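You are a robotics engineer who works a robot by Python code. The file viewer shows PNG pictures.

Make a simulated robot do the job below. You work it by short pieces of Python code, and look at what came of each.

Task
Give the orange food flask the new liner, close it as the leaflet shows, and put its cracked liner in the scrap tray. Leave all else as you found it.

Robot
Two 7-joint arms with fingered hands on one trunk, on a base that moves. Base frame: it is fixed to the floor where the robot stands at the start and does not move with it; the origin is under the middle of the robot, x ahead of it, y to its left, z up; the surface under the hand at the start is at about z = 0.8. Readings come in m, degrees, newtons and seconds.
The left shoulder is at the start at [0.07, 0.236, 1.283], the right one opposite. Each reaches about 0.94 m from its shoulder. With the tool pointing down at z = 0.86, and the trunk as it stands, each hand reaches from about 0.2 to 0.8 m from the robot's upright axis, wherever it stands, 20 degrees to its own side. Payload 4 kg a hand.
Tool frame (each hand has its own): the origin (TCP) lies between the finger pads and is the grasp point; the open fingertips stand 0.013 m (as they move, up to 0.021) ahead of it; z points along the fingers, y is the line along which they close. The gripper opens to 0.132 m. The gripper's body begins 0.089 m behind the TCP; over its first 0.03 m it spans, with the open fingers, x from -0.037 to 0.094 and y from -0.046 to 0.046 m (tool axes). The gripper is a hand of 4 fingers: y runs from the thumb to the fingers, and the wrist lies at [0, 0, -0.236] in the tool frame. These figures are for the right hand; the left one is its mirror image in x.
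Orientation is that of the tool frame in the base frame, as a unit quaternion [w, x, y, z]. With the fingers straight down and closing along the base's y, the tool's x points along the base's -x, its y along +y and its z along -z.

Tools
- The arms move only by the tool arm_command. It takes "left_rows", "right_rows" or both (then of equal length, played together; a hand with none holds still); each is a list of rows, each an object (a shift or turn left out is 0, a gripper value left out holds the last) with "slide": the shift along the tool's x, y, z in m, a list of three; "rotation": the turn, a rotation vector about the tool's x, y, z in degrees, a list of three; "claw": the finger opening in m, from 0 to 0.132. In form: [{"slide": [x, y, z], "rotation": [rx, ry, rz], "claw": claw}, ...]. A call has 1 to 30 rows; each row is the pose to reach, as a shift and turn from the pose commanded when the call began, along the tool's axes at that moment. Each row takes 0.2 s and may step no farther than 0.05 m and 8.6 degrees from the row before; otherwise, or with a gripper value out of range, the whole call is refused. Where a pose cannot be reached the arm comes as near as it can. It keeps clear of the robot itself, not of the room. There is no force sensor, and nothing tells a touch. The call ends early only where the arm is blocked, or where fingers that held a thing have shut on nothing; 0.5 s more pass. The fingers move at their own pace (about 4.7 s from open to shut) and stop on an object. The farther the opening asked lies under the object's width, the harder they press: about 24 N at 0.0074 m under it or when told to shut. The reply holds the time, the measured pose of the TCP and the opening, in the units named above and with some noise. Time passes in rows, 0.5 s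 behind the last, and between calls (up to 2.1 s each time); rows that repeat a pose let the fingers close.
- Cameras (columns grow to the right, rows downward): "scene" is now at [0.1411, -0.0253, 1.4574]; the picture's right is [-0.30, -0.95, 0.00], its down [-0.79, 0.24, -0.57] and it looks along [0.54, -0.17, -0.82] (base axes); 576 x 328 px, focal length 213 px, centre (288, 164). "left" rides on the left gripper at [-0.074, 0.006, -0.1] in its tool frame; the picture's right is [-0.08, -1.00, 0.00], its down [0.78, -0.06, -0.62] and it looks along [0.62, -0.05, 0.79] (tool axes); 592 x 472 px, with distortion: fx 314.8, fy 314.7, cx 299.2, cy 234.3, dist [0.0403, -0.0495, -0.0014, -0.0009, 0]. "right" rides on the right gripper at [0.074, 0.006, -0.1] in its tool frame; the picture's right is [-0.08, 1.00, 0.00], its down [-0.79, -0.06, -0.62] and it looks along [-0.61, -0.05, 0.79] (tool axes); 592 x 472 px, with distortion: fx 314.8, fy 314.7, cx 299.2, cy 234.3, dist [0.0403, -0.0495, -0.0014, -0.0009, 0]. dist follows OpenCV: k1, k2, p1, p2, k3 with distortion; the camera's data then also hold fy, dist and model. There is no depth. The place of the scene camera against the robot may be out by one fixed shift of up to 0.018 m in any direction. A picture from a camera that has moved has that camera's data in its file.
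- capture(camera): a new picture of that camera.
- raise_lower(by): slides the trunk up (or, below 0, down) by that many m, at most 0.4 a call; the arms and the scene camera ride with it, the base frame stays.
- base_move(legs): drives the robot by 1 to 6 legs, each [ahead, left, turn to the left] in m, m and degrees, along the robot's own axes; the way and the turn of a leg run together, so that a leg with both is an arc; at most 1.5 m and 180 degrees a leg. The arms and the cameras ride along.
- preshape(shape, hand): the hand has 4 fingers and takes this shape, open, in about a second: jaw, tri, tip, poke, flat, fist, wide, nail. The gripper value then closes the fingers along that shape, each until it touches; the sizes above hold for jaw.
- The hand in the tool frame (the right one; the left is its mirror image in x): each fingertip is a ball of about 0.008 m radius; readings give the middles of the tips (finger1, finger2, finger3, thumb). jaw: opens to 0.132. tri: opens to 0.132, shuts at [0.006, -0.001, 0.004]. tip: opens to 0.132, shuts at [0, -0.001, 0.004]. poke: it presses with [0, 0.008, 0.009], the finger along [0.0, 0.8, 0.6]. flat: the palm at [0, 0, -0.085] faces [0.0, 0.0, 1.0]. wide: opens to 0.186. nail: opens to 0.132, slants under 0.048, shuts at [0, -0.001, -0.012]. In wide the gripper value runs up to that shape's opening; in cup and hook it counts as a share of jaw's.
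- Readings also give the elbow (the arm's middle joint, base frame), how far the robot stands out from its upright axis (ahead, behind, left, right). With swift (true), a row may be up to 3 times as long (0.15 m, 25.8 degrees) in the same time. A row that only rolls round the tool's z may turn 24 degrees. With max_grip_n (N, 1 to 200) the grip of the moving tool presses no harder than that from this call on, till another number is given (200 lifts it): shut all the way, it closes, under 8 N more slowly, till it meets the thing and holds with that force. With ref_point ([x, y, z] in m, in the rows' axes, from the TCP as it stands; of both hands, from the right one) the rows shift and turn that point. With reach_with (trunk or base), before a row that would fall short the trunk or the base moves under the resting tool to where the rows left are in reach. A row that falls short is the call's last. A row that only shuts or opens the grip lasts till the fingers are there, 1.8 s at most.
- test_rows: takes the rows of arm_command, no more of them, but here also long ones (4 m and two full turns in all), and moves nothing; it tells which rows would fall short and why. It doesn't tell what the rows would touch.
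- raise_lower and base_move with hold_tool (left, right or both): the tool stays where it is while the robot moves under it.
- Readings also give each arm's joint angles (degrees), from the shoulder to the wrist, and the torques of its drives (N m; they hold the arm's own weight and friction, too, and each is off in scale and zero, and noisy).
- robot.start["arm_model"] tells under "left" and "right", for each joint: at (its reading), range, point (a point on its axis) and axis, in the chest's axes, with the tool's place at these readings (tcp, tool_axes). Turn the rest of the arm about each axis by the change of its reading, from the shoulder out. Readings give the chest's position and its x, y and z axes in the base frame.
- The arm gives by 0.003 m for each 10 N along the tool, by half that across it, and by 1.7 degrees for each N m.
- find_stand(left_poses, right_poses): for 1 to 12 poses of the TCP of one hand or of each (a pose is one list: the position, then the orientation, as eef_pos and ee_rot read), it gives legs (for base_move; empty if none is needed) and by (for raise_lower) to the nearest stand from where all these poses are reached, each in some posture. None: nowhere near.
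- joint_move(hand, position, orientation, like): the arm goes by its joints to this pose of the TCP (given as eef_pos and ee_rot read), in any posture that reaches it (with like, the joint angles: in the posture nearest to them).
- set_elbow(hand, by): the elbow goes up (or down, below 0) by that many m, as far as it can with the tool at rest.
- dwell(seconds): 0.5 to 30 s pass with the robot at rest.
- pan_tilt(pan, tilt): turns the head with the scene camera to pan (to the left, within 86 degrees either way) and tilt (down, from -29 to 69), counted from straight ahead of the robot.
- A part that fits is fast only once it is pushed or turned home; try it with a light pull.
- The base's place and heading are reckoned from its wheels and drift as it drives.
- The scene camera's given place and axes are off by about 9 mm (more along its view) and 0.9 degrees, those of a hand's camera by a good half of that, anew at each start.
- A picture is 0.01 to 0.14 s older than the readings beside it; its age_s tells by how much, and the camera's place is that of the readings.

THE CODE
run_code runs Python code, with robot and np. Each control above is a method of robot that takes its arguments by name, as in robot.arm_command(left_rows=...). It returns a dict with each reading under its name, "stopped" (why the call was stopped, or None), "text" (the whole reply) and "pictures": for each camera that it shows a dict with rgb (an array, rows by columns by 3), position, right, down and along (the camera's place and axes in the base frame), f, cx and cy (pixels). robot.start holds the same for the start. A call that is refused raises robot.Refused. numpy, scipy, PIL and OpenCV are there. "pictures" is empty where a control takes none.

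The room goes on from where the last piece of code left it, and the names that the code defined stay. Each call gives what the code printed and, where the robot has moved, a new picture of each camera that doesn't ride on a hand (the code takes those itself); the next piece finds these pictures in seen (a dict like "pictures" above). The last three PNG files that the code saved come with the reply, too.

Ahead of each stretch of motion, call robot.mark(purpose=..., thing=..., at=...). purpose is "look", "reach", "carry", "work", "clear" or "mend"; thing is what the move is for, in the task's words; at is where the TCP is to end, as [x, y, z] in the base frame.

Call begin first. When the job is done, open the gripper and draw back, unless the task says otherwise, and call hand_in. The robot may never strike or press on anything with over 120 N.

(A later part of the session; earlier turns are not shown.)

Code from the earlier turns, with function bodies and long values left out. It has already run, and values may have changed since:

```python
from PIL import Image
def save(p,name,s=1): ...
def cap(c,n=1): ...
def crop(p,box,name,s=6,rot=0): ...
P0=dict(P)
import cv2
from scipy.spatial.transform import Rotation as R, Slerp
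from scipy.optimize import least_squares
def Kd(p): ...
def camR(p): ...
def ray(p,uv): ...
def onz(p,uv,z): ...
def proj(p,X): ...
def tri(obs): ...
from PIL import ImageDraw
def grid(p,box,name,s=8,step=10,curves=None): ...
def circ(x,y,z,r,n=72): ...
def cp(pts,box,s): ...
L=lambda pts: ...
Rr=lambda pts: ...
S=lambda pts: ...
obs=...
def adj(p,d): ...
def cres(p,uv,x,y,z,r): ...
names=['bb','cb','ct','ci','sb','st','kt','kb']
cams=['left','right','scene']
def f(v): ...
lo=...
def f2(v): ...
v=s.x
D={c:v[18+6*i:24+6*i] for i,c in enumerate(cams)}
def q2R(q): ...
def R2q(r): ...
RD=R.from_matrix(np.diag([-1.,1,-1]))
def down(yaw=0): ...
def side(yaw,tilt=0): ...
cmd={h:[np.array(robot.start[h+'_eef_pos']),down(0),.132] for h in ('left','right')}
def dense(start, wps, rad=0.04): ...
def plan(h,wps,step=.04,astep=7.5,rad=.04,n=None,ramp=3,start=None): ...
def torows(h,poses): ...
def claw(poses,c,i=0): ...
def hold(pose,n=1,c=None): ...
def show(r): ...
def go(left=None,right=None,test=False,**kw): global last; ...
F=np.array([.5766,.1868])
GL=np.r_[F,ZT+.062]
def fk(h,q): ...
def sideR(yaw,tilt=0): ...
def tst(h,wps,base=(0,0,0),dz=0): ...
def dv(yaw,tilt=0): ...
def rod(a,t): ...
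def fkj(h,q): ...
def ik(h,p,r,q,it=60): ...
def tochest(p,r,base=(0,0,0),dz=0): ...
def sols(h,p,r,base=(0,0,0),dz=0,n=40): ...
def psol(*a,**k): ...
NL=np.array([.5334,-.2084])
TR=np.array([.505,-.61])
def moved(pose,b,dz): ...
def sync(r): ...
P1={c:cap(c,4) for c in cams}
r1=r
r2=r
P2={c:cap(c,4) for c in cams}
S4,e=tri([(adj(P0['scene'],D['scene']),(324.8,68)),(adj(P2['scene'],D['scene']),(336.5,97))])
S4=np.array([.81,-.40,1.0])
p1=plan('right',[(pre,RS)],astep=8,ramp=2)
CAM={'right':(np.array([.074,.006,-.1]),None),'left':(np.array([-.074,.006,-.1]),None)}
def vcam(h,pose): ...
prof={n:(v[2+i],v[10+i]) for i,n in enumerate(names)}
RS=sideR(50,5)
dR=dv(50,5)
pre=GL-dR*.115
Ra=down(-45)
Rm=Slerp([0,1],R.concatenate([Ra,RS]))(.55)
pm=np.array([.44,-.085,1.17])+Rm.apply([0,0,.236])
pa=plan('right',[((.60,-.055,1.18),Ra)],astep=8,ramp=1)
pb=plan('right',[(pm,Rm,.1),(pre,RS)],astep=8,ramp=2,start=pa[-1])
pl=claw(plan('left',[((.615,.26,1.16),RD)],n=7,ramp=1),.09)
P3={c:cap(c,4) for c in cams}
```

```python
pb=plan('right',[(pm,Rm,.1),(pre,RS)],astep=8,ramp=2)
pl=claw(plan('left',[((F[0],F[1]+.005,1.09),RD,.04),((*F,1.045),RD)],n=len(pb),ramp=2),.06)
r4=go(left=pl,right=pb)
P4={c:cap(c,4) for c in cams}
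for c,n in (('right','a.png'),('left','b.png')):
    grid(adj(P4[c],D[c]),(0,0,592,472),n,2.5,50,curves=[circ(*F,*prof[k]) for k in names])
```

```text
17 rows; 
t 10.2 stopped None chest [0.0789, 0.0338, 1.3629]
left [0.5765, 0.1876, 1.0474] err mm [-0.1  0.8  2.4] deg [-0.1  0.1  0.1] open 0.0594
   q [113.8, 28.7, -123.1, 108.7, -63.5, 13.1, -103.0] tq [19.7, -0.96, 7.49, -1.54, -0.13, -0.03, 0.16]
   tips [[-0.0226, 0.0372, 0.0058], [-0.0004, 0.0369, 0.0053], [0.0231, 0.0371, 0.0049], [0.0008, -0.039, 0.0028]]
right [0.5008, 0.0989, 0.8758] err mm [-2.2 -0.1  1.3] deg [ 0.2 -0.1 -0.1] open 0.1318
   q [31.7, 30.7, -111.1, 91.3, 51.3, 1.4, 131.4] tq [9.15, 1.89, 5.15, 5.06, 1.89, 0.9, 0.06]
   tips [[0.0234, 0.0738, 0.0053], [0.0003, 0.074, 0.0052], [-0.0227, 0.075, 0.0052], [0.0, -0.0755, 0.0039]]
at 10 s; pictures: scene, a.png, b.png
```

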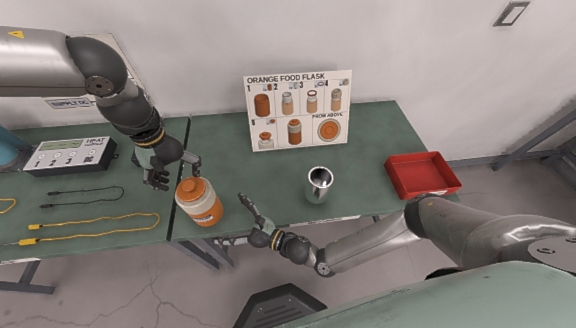

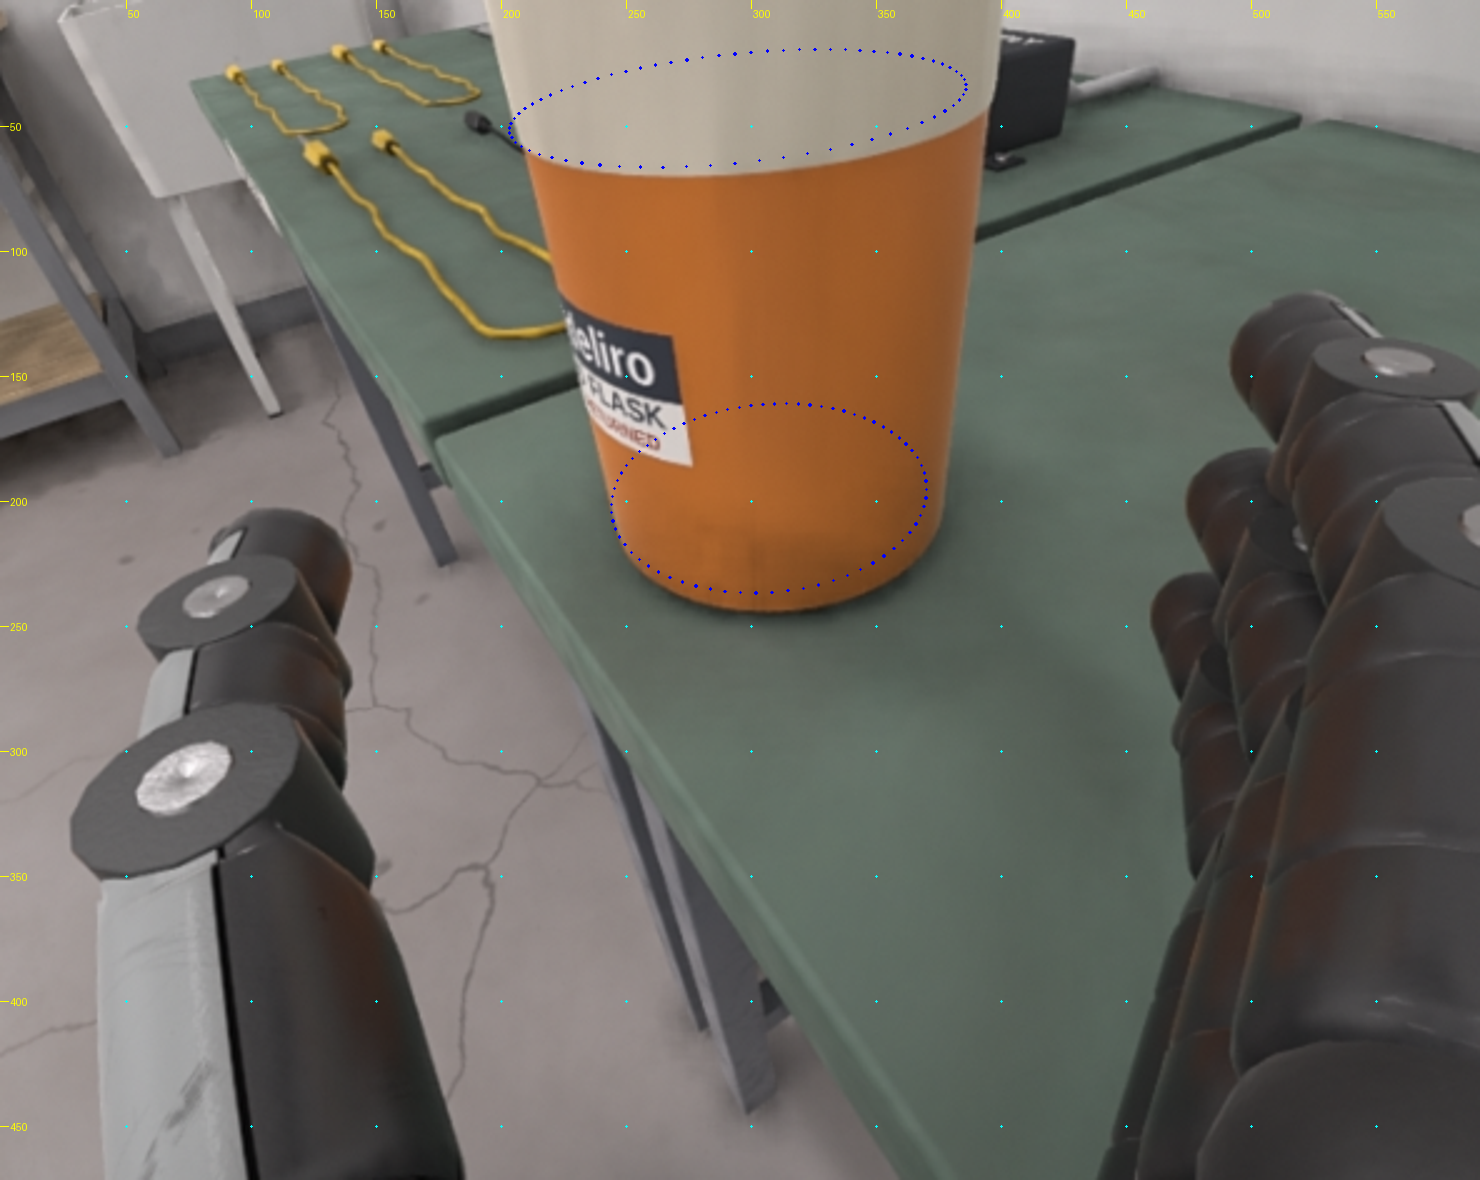

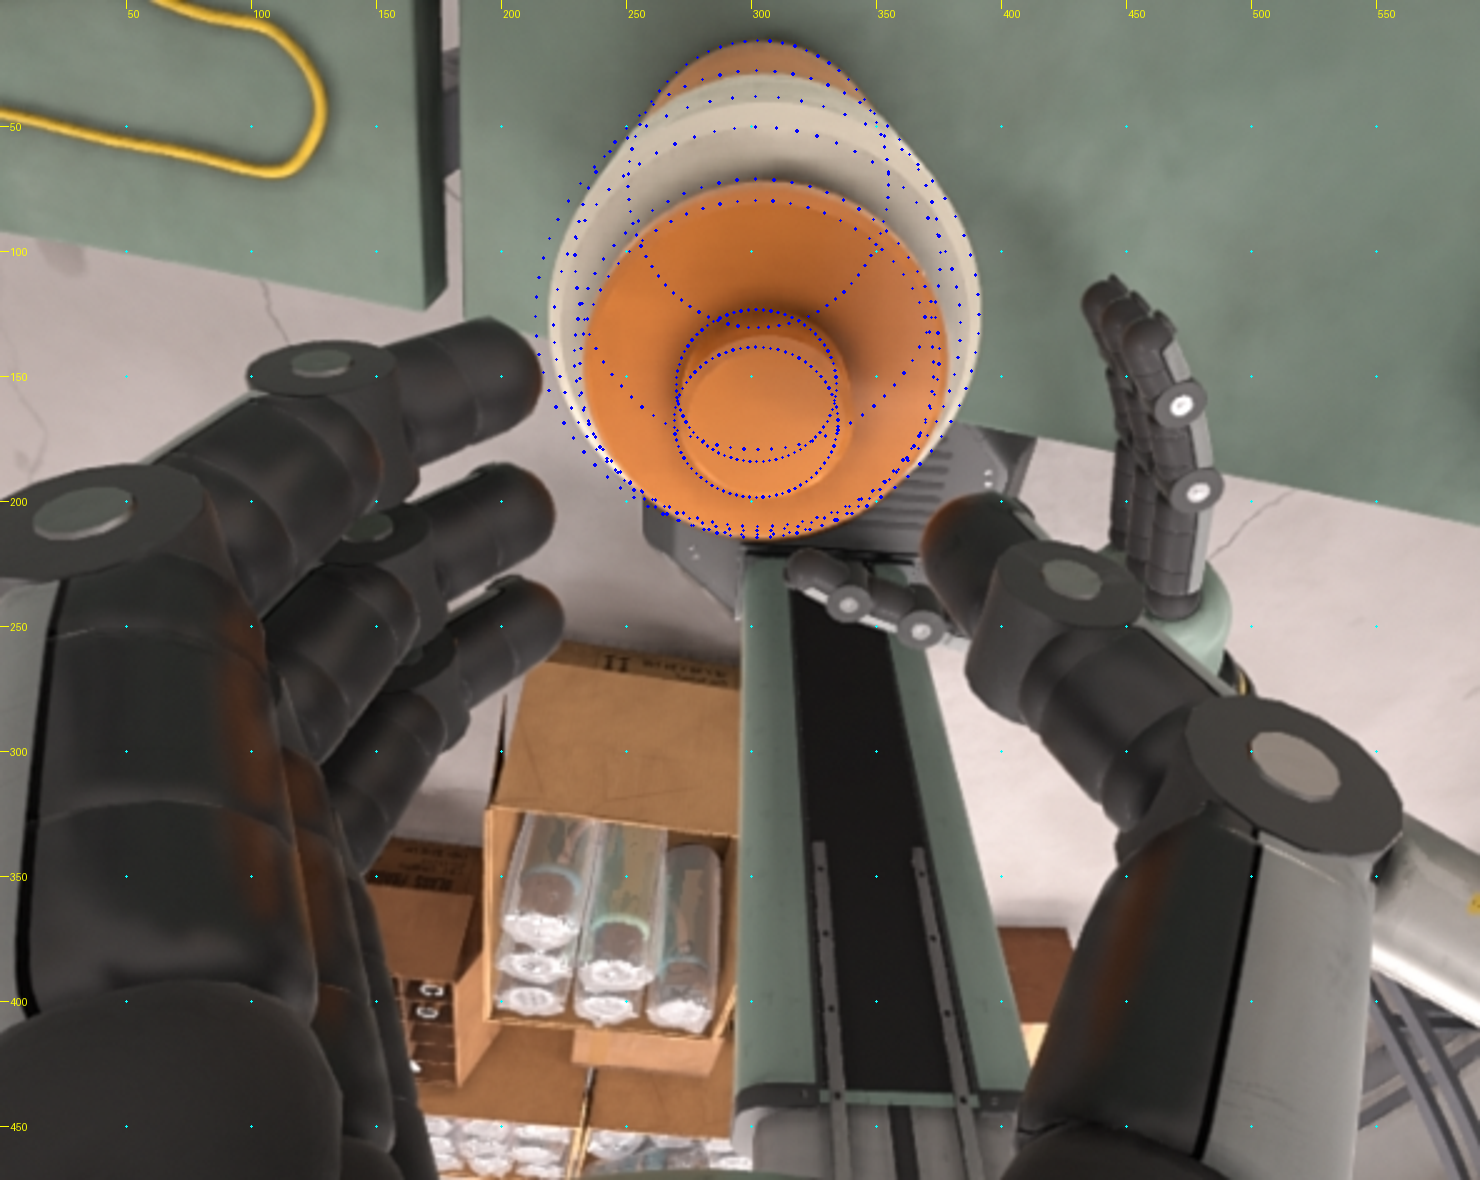

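```python
from scipy.ndimage import map_coordinates, gaussian_filter
def lab(p):
    return cv2.cvtColor(p['rgb'].astype(np.float32)/255,cv2.COLOR_RGB2Lab)
def snap(p,uv,nrm,w=3,wl=.4,minG=1.5):
    I=lab(p)*[wl,1,1];t=np.arange(-w-1,w+1.01,.1);out=[]
    for a,n in zip(uv,nrm):
        pts=a+t[:,None]*n
        if pts.min()<1 or pts[:,0].max()>I.shape[1]-2 or pts[:,1].max()>I.shape[0]-2: continue
        tn=np.array([-n[1],n[0]])
        val=np.mean([[map_coordinates(I[...,k],(pts+o*tn)[:,::-1].T,order=1) for k in range(3)] for o in (-1,0,1)],0)
        g=np.linalg.norm(gaussian_filter(val,(0,6),order=(0,1),mode='nearest'),axis=0)*10
        i=10+np.argmax(g[10:-10])
        if g[i]>minG and 10<i<len(t)-11: out.append(pts[i])
    return np.array(out).reshape(-1,2)
def arc(p,x,y,z,r,a0,a1,n=20,**k):
    # angles measured from the direction that faces the camera
    b=np.arctan2(p['position'][1]-y,p['position'][0]-x);t=b+np.radians(np.linspace(a0,a1,n))
    C=lambda t:np.c_[x+r*np.cos(t),y+r*np.sin(t),np.full(len(t),z)]
    uv=proj(p,C(t));d=proj(p,C(t+.01))-uv;d/=np.linalg.norm(d,axis=1)[:,None]
    return snap(p,uv,np.c_[-d[:,1],d[:,0]],**k)
def half(p,x,y,r): return np.degrees(np.arccos(min(1,r/np.hypot(p['position'][0]-x,p['position'][1]-y))))
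def pts_img(p,ptsl,box,name,s):
    im=Image.fromarray(p['rgb']).crop(box);im=im.resize((int(im.width*s),int(im.height*s)),Image.BICUBIC);d=ImageDraw.Draw(im)
    for uv in ptsl:
        for u,v_ in uv:
            X=(u-box[0]+.5)*s;Y=(v_-box[1]+.5)*s;d.ellipse([X-1.5,Y-1.5,X+1.5,Y+1.5],fill=(0,0,255))
    im.save(name)
PS=[P0,P1,P2,P3,P4]
OB=[(0,c,n,uv) for c,n,uv in obs if n in('bb','cb','sb','ct','kt')]+[(0,c,'L'+n,uv) for c,n,uv in lo]
for k,c in [(1,'left'),(2,'left'),(3,'left'),(4,'left'),(1,'right'),(2,'right'),(4,'right'),(1,'scene'),(2,'scene')]:
    p=adj(PS[k][c],D[c]);Fx=F+([0,-.003] if k==4 else 0)
    if (k,c)==(4,'right'):Fx=F+[-.002,-.008]
    for n in ('bb','cb','sb'):
        h_=half(p,*Fx,prof[n][1])-8
        uv=arc(p,*Fx,*prof[n],-h_,h_,16,w=5 if k==4 else 3,wl=.1)
        if len(uv):OB.append((k,c,n,uv))
    if c=='left':
        uv=arc(p,*Fx,.982,.0403,110,250,14,w=3,wl=.1);OB.append((k,c,'so',uv))
    if (k,c)==(4,'left'):
        OB.append((k,c,'ct',np.r_[arc(p,*Fx,*prof['ct'],55,95,6,w=3),arc(p,*Fx,*prof['ct'],-85,-55,6,w=3)]))
for k,c in [(3,'right'),(1,'right'),(2,'right'),(1,'scene'),(2,'scene')]:
    p=adj(PS[k][c],D[c]);uv=arc(p,*NL,.9424,.0435,0,345,24,w=2.5 if c=='right' else 1.2,wl=1);OB.append((k,c,'Lo',uv))
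def tipcurves(p,r,h,rad=.008):
    out=[]
    for t in r[h+'_fingertips']:
        c=np.array(r[h+'_eef_pos'])+q2R(r[h+'_ee_rot']).apply(t);a=c-p['position'];a/=np.linalg.norm(a)
        e1=np.cross(a,[.3,.5,.8]);e1/=np.linalg.norm(e1);e2=np.cross(a,e1);tt=np.linspace(0,6.28,40)
        out.append(c+rad*(np.cos(tt)[:,None]*e1+np.sin(tt)[:,None]*e2))
    return out
pts_img(P3['right'],[o[3] for o in OB if o[:2]==(3,'right')],(110,70,240,200),'a.png',7)
grid(P4['left'],(150,100,450,290),'b.png',5,10,curves=tipcurves(P4['left'],r4,'left'))
grid(P4['right'],(60,100,560,290),'c.png',3.5,10,curves=tipcurves(P4['right'],r4,'right'))
```

```text
at 10 s; pictures: a.png, b.png, c.png
```

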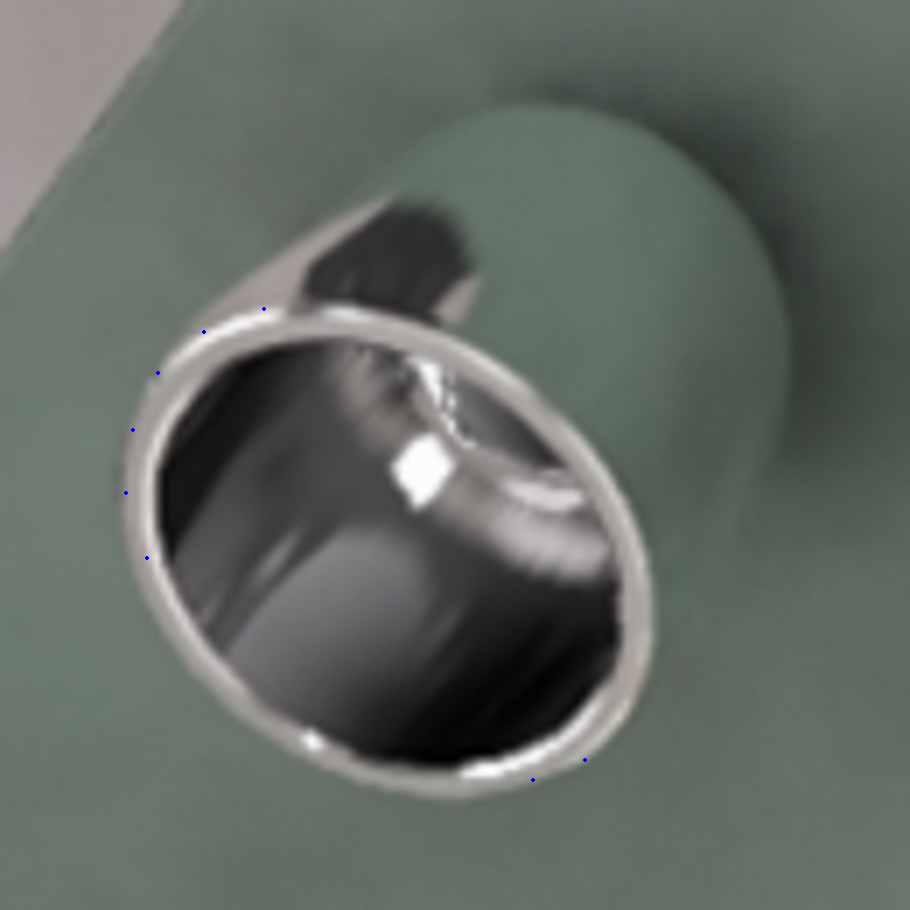

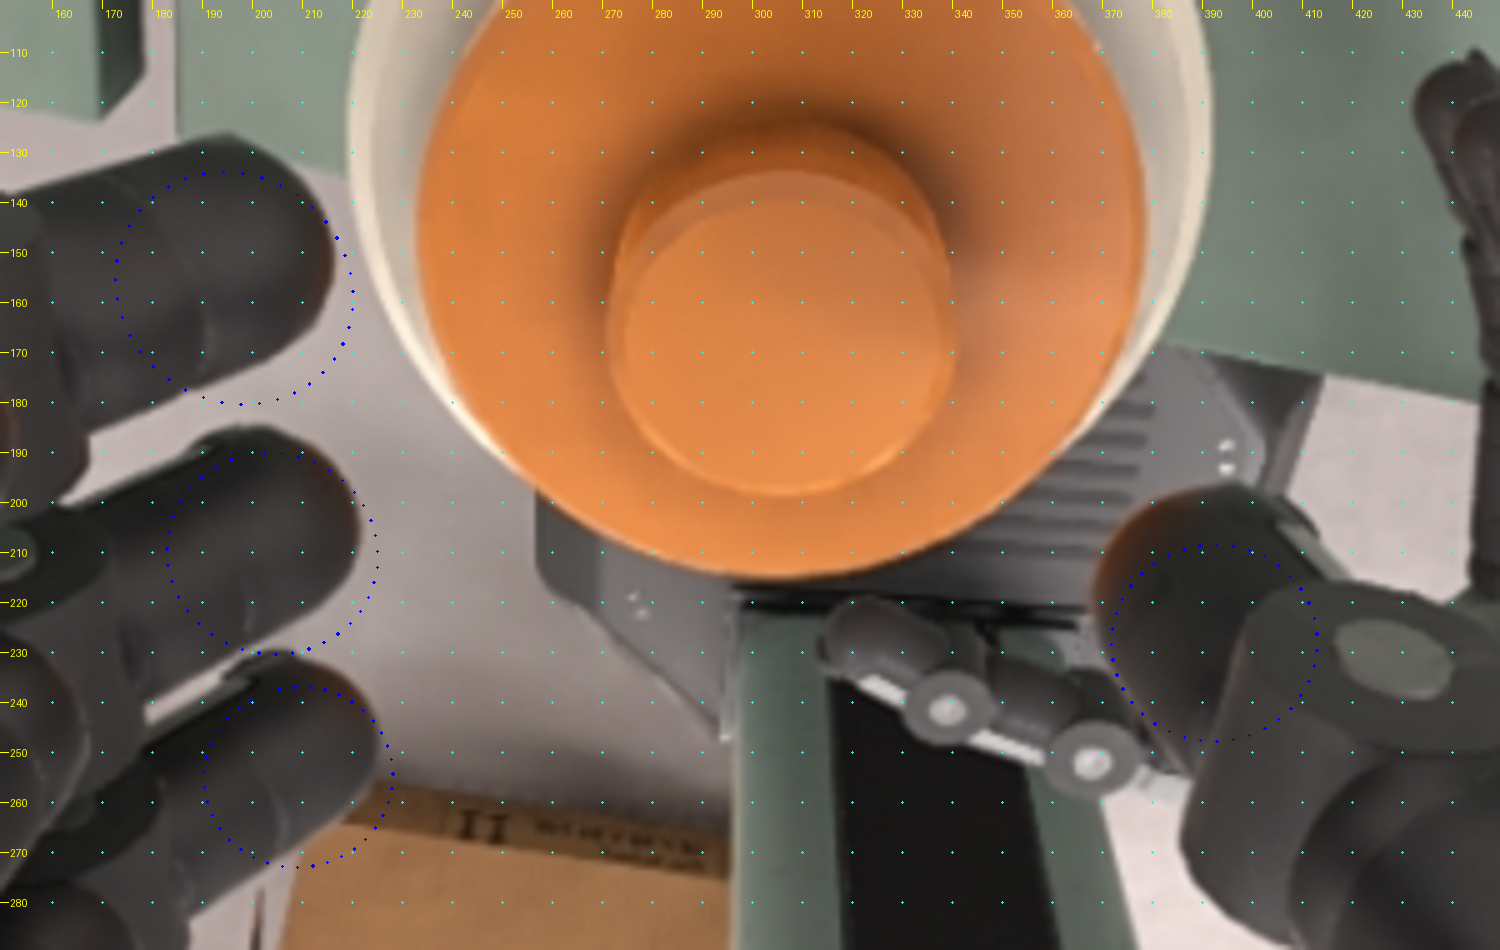

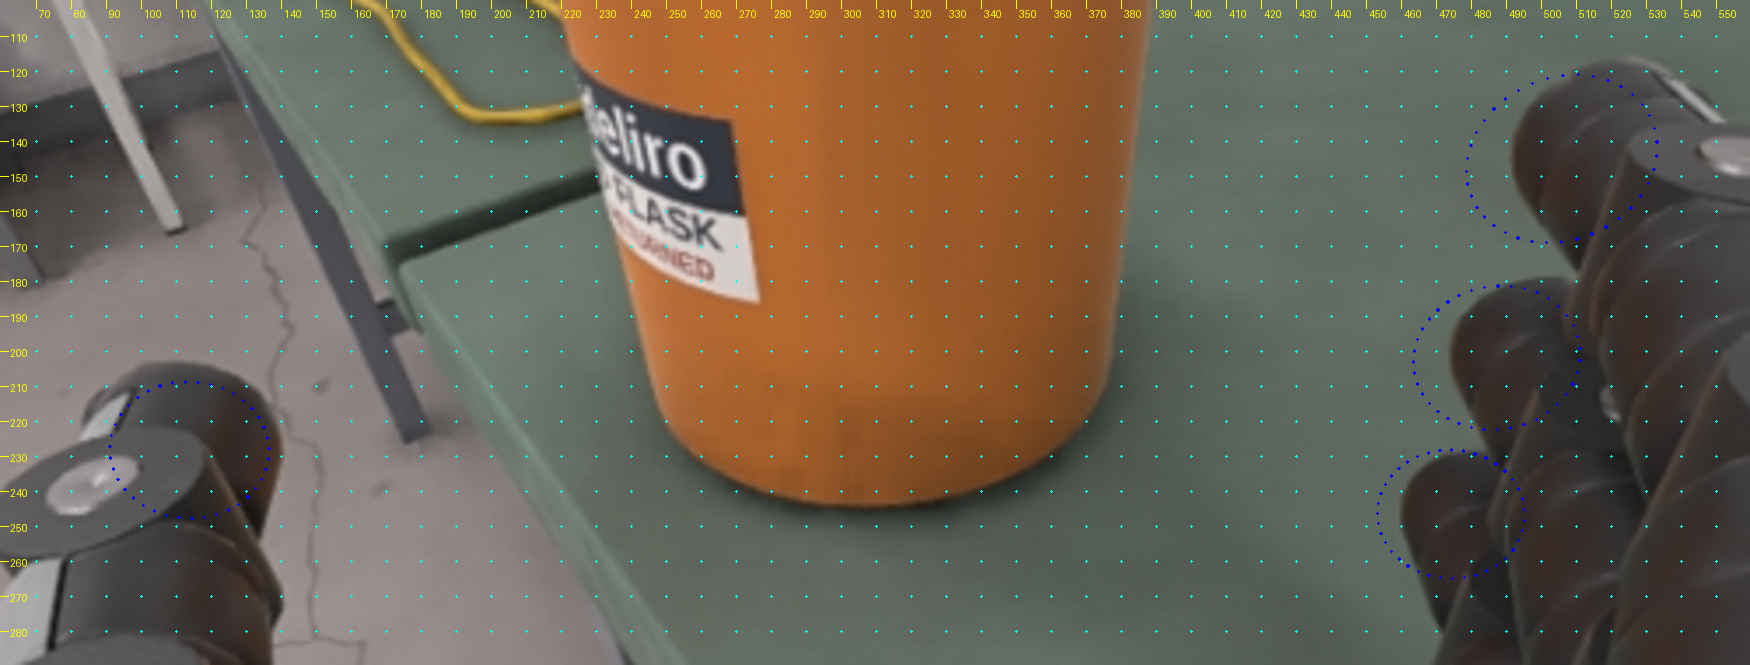

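```python
OB=[o for o in OB if not(o[2]=='Lo' and o[0]>0)]
OB.append((3,'right','Lo',cp([(125,490),(150,380),(210,327),(300,305),(400,315),(500,365),(590,450),(640,545),(657,630),(630,720),(560,775),(450,799),(330,772),(230,705),(160,610)],(110,70),7)))
OB.append((3,'right','Li',cp([(157,490),(180,410),(240,357),(330,337),(430,355),(520,415),(590,505),(622,620),(600,690),(540,742),(440,767),(340,742),(250,685),(185,590)],(110,70),7)))
TIPS=[('left',(-.023,.0373,.005),0,cp([(290,170),(320,210),(335,260),(322,315),(285,350)],(150,100),5)),
('left',(0,.0373,.005),0,cp([(310,447),(345,485),(361,530),(345,585),(310,615)],(150,100),5)),
('left',(.023,.0373,.005),0,cp([(335,667),(368,700),(382,745),(368,790),(335,820)],(150,100),5)),
('left',(0,-.0393,.0036),1,cp([(1180,492),(1125,525),(1098,565),(1093,610),(1108,655)],(150,100),5)),
('right',(.023,.074,.005),0,cp([(1575,72),(1535,103),(1513,150),(1520,195)],(60,100),3.5)),
('right',(0,.074,.005),0,cp([(1510,283),(1470,305),(1451,350),(1458,390)],(60,100),3.5)),
('right',(-.023,.074,.005),0,cp([(1455,455),(1418,475),(1401,515),(1407,552)],(60,100),3.5)),
('right',(0,-.0756,.0038),1,cp([(200,364),(245,380),(272,412),(283,455)],(60,100),3.5))]
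I3=[np.zeros(3),R.identity()]
NM=['bb','cb','ct','sb','so','kt']
views=sorted({o[:2] for o in OB})
x0=np.r_[F,NL,.945,.0416,.0362,[prof.get(n,(.982,.0403))[0] for n in NM],[prof.get(n,(.982,.0403))[1] for n in NM],.008,.0095,np.zeros(18),np.zeros(3),np.zeros(6*len(views))]
def viewcam(x,k,c):
    i=cams.index(c);j=views.index((k,c));p=adj(adj(PS[k][c],x[21+6*i:27+6*i]),x[42+6*j:48+6*j])
    if k==0:
        Rb=R.from_euler('z',x[41]);p['position']=Rb.apply(p['position'])+[x[39],x[40],0]
        for a in('right','down','along'):p[a]=Rb.apply(p[a])
    return p
def fb(x):
    res=[];V={kc:viewcam(x,*kc) for kc in views}
    for k,c,n,uv in OB:
        if n[0]=='L':a=(x[2],x[3],x[4],x[5] if n=='Lo' else x[6])
        else:i=NM.index(n);a=(x[0],x[1],x[7+i],x[13+i])
        res+=list(cres(V[k,c],uv,*a)/.7)
    for h,t,th,uv in TIPS:
        i=cams.index(h);p=adj(vcam(h,I3),x[21+6*i:27+6*i]);d=np.linalg.norm(np.cross(ray(p,uv),np.array(t)-p['position']),axis=1)
        res+=list((d-x[19+th])/.0007)
    res+=[(x[19]-.008)/.0004,(x[20]-.0095)/.0006]
    for i,c in enumerate(cams):
        s_=(.008,np.radians(.6)) if c=='scene' else (.003,np.radians(.35));d=x[21+6*i:27+6*i]
        res+=list(d[:3]/s_[0])+list(d[3:]/s_[1])
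    res+=list(x[39:42]/[.004,.004,.006])
    res+=list((x[42:].reshape(-1,6)/([.001]*3+[.002]*3)).ravel())
    return np.array(res)
s=least_squares(fb,x0,x_scale=.003,loss='soft_l1',f_scale=2,max_nfev=25);x=s.x
sd=np.sqrt(np.diag(np.linalg.inv(s.jac.T@s.jac)))
print(x[:7].round(4),sd[:7].round(4),np.std(s.fun))
for i,n in enumerate(NM):print(n,x[7+i].round(4),x[13+i].round(4),sd[7+i].round(4))
print(x[19:21],x[21:39].reshape(3,6).round(4),x[39:42]);print(views);print(x[42:].reshape(-1,6).round(4))
D={c:x[21+6*i:27+6*i].copy() for i,c in enumerate(cams)};XB=x.copy()
prof={n:(x[7+i],x[13+i]) for i,n in enumerate(NM)}
for c,n in (('right','a.png'),('left','b.png')):
    grid(viewcam(x,4,c),(180,0,420,260),n,4,50,curves=[circ(*x[:2],*prof[k]) for k in NM])
```

```text
[ 0.574   0.1812  0.5325 -0.2089  0.945   0.0407  0.0354] [0.0007 0.0006 0.0013 0.002  0.0044 0.0005 0.0005] 0.6882860917184025
bb 0.804 0.0512 0.0012
cb 0.9122 0.0521 0.0009
ct 0.9612 0.0517 0.0009
sb 0.9761 0.0397 0.0009
so 0.9831 0.0399 0.0012
kt 1.0017 0.0166 0.001
[0.00785246 0.00940085] [[ 0.0024  0.0027  0.0015 -0.0006 -0.0056 -0.0038]
 [-0.0019  0.0019  0.004   0.0007  0.0012  0.    ]
 [ 0.0019  0.0023  0.007   0.0076  0.006  -0.0291]] [-0.00079234  0.00011556 -0.00122407]
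[(0, 'left'), (0, 'right'), (0, 'scene'), (1, 'left'), (1, 'right'), (1, 'scene'), (2, 'left'), (2, 'right'), (2, 'scene'), (3, 'left'), (3, 'right'), (4, 'left'), (4, 'right')]
[[ 0.0002 -0.0001 -0.0004  0.0005 -0.0006 -0.0009]
 [-0.0002 -0.0004 -0.0001  0.0002  0.0006  0.0006]
 [-0.0003 -0.0001 -0.0002  0.0004 -0.001  -0.0004]
 [-0.0002 -0.0002 -0.0003  0.0001 -0.0001 -0.0002]
 [-0.0005  0.      0.0002 -0.0007 -0.0011 -0.0007]
 [ 0.0002 -0.      0.0002  0.0002  0.0006  0.0001]
 [-0.0003  0.0004 -0.0004 -0.0001 -0.0005 -0.0001]
 [-0.0001 -0.0004  0.      0.0011  0.0004 -0.    ]
 [ 0.0002  0.0002  0.0001 -0.0002  0.0006 -0.0003]
 [-0.0003 -0.0006  0.0007 -0.0004  0.0004  0.0005]
 [ 0.0003 -0.0001 -0.0002  0.0002  0.     -0.0001]
 [ 0.     -0.0002  0.0005  0.0004  0.      0.    ]
 [ 0.     -0.0008 -0.0009  0.0002  0.0001 -0.    ]]
at 10 s; pictures: a.png, b.png
```

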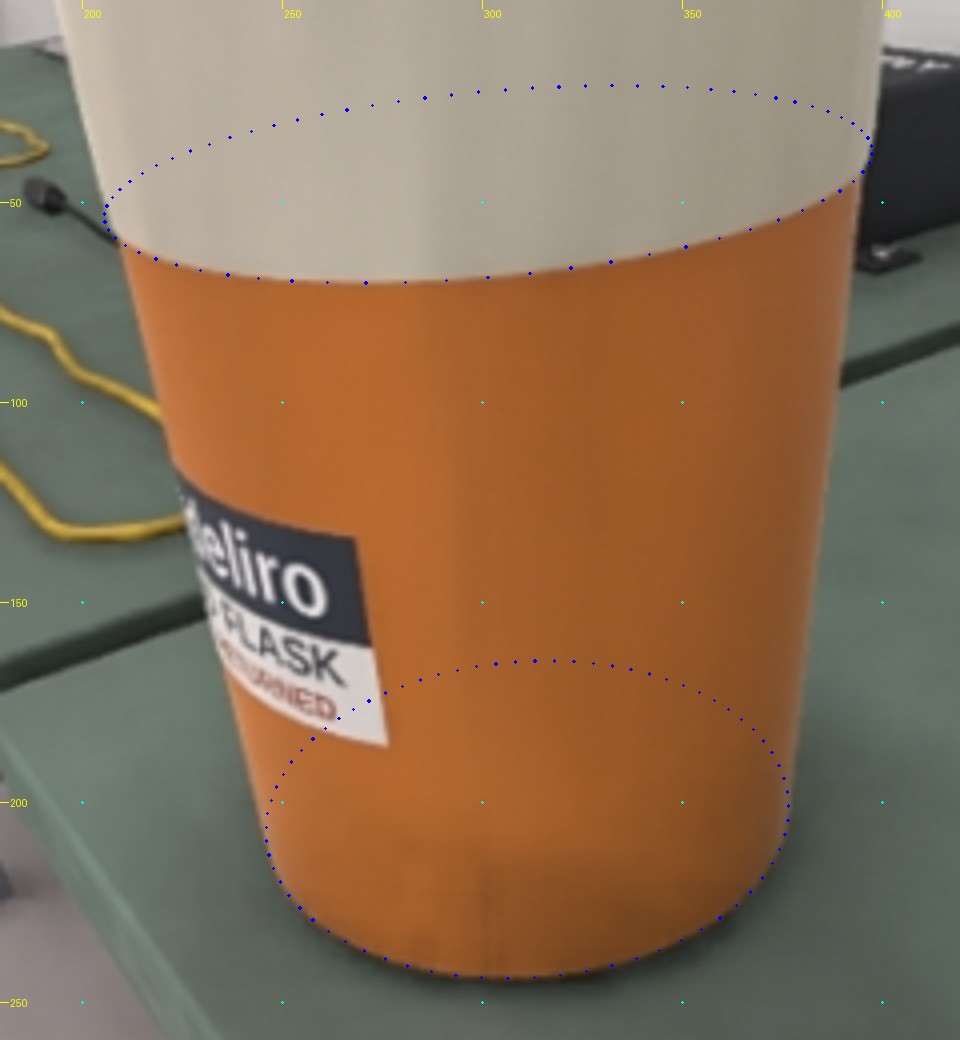

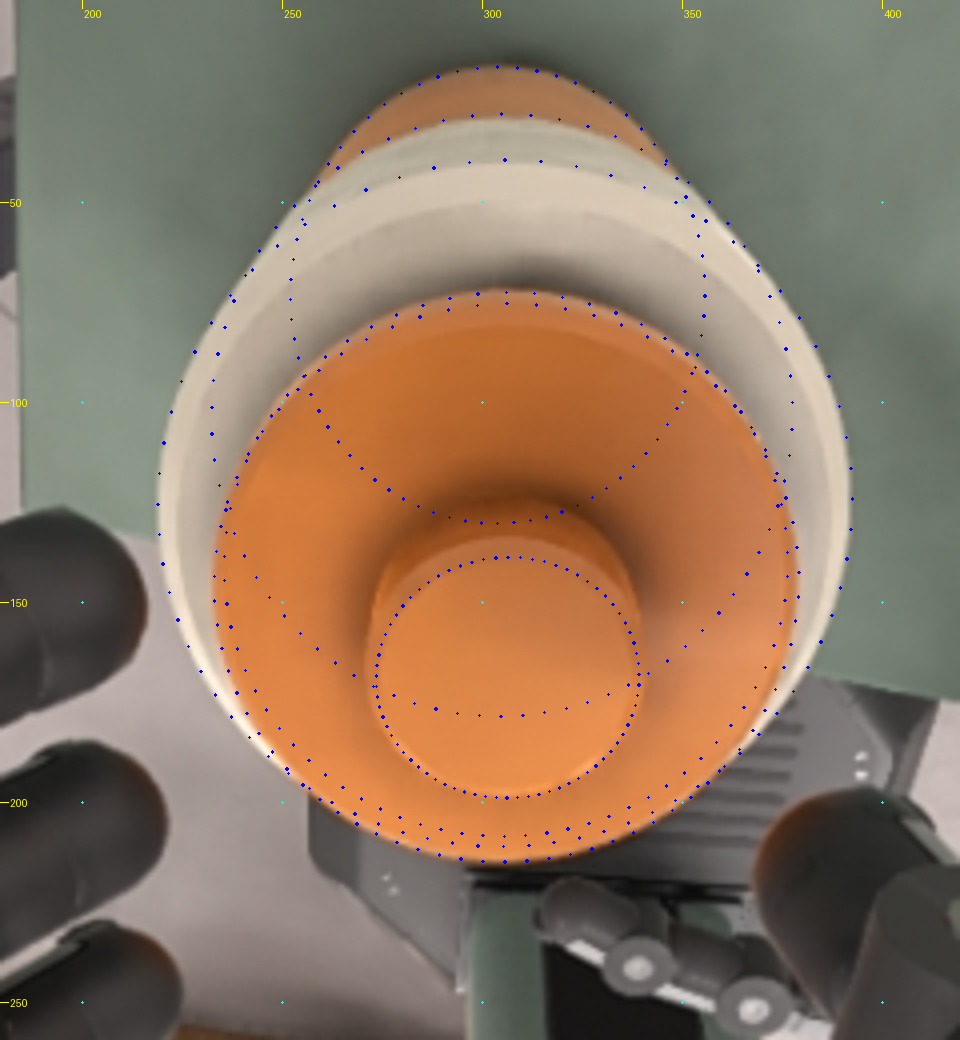

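```python
F=XB[:2].copy();NL=XB[2:4].copy()
cmd['left'][0]+=np.array([-.4,-.3,1.0])/1e3;cmd['right'][0]+=np.array([-1.2,-.2,1.3])/1e3
GB=np.r_[F,.864]-dR*.0035
def mark(p,t,at): robot.mark(purpose=p,thing=t,at=[float(a) for a in at])
mark('reach','flask body and its stopper',GB)
pr=plan('right',[(GB,RS)],step=.03,ramp=2);n=len(pr)
pl=plan('left',[((*F,1.025),RD,.01),((*F,1.0),RD)],n=n,ramp=2)
pr+=hold(pr[-1],2,0.);pl+=hold(pl[-1],2,0.)
r5=go(left=pl,right=pr)
P5={c:cap(c,3) for c in cams}
def look(Pk,curves=None,s=2):
    for c,n in (('right','a.png'),('left','b.png')):
        grid(adj(Pk[c],D[c]),(0,0,592,472),n,s,50,curves=curves)
look(P5,[circ(*F,*prof[k]) for k in NM])
```

```text
8 rows; 
t 14.8 stopped None chest [0.0792, 0.0341, 1.3631]
left [0.5734, 0.1807, 0.9987] err mm [-0.6 -0.5 -1.3] deg [ 0.   0.1 -0.1] open 0.0202
   q [108.3, 26.8, -124.6, 106.8, -60.7, 8.3, -102.9] tq [21.91, -2.1, 8.05, -1.59, 0.14, -0.13, 0.25]
   tips [[-0.0228, 0.0022, 0.0033], [0.0002, 0.0247, 0.0045], [0.0227, 0.0062, 0.0054], [-0.0005, -0.0237, 0.0038]]
right [0.5707, 0.1785, 0.8654] err mm [-1.1 -0.   1.1] deg [ 0.1 -0.1 -0.2] open 0.0926
   q [33.8, 17.1, -105.0, 75.0, 43.8, 0.2, 137.7] tq [11.12, -3.94, 5.04, 4.22, 1.74, 1.11, 0.11]
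   tips [[0.0222, 0.0539, 0.0055], [0.0002, 0.0544, 0.0051], [-0.0233, 0.0548, 0.0051], [0.0001, -0.0582, 0.0045]]
at 15 s; pictures: scene, a.png, b.png
```

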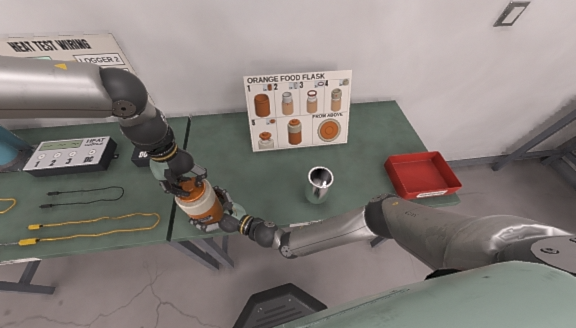

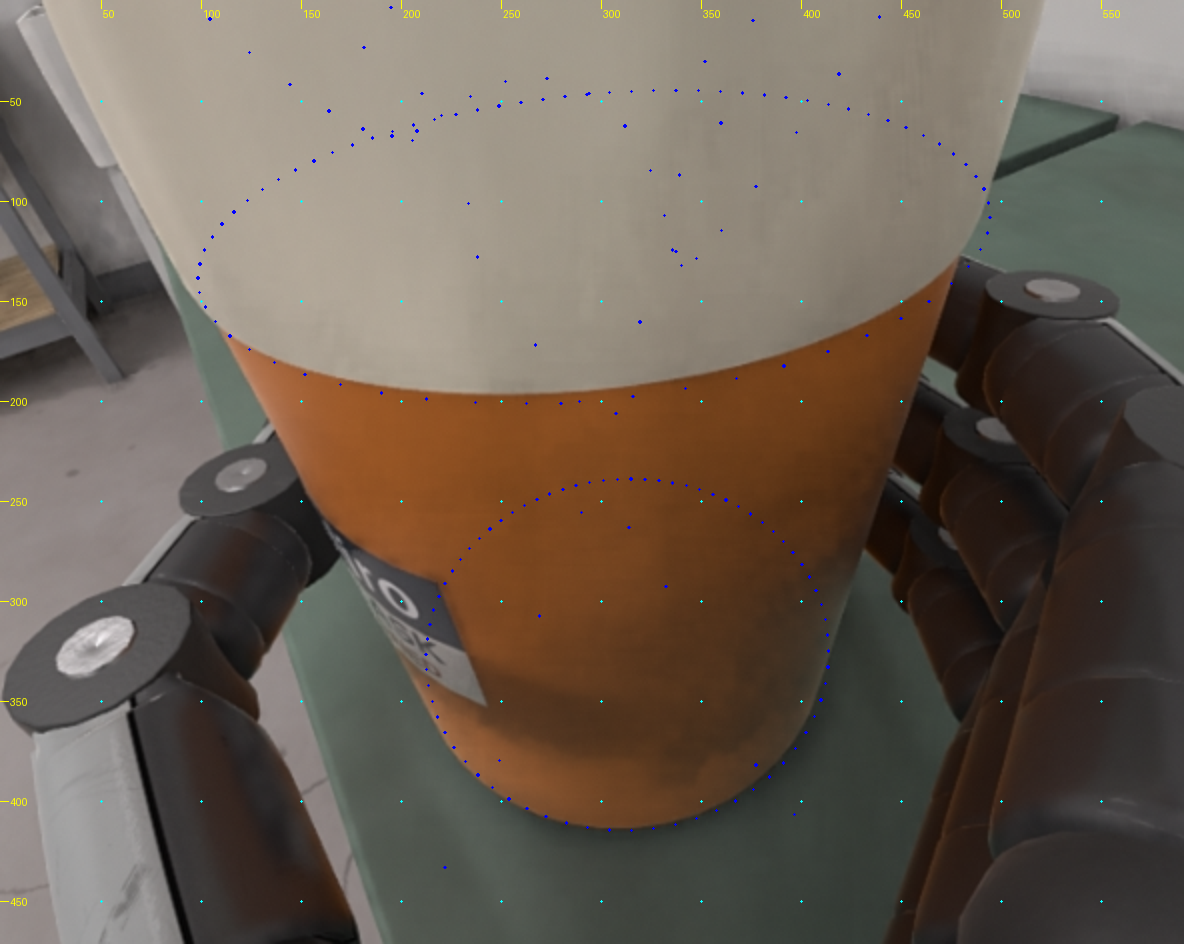

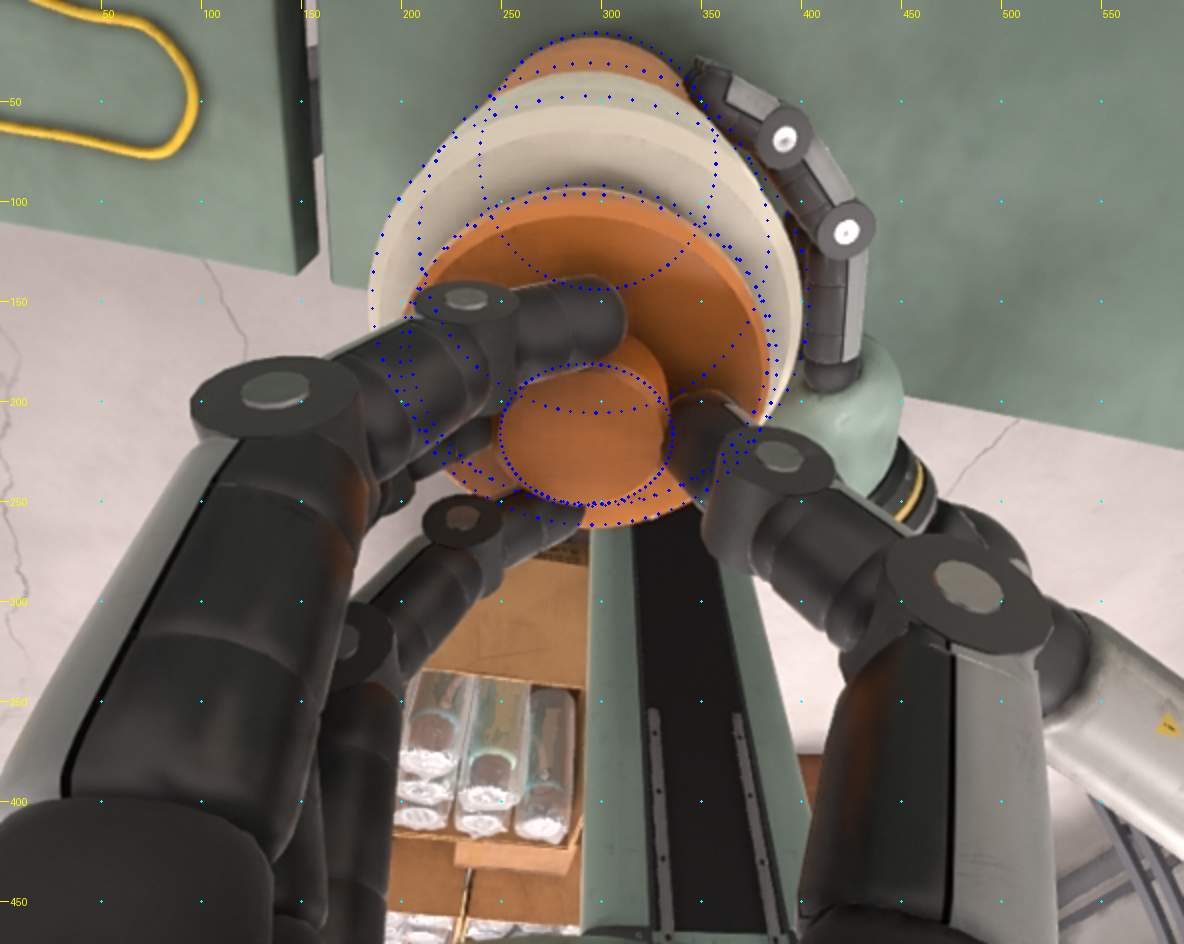

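```python
mark('work','stopper of the flask',(*F,1.03))
pl=[[np.r_[F,1.0+d],RD,None] for d in (.002,.005,.009,.014,.021,.027,.03)]
r6=go(left=pl)
P6={c:cap(c,3) for c in cams}
def look(Pk,curves=None,s=2,box=(100,110,300,270)):
    for c,n in (('right','a.png'),('left','b.png')):
        p=adj(Pk[c],D[c]);cv=None
        if curves is not None:
            cv=[]
            for C in curves:
                d=C-p['position'];ok=d@p['along']/np.linalg.norm(d,axis=1)>.62
                if ok.any():cv.append(C[ok])
        grid(p,(0,0,592,472),n,s,50,curves=cv)
    grid(adj(Pk['scene'],D['scene']),box,'c.png',5,20)
look(P6,[circ(*F,*prof[k]) for k in NM[:3]])
```

```text
7 rows; 
t 16.5 stopped None chest [0.0789, 0.0343, 1.3631]
left [0.5739, 0.1799, 1.0321] err mm [-0.1 -1.3  2.1] deg [-0.1  0.   0.1] open 0.0192
   q [111.7, 27.9, -122.7, 108.5, -63.1, 11.2, -102.2] tq [19.56, -1.37, 6.85, -1.59, -0.15, 0.06, 0.15]
   tips [[-0.023, 0.0038, 0.004], [0.0002, 0.0247, 0.0045], [0.0227, 0.0062, 0.0054], [-0.0013, -0.0218, 0.0027]]
right [0.5714, 0.1792, 0.8651] err mm [-0.4  0.7  0.8] deg [ 0.1 -0.  -0. ] open 0.0925
   q [33.8, 17.0, -105.0, 74.9, 43.8, 0.3, 137.7] tq [11.74, -1.66, 5.48, 4.05, 2.51, 0.72, 0.11]
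   tips [[0.0222, 0.0539, 0.0055], [0.0002, 0.0544, 0.0051], [-0.0233, 0.0548, 0.0051], [0.0001, -0.0582, 0.0045]]
at 17 s; pictures: scene, a.png, b.png, c.png
```

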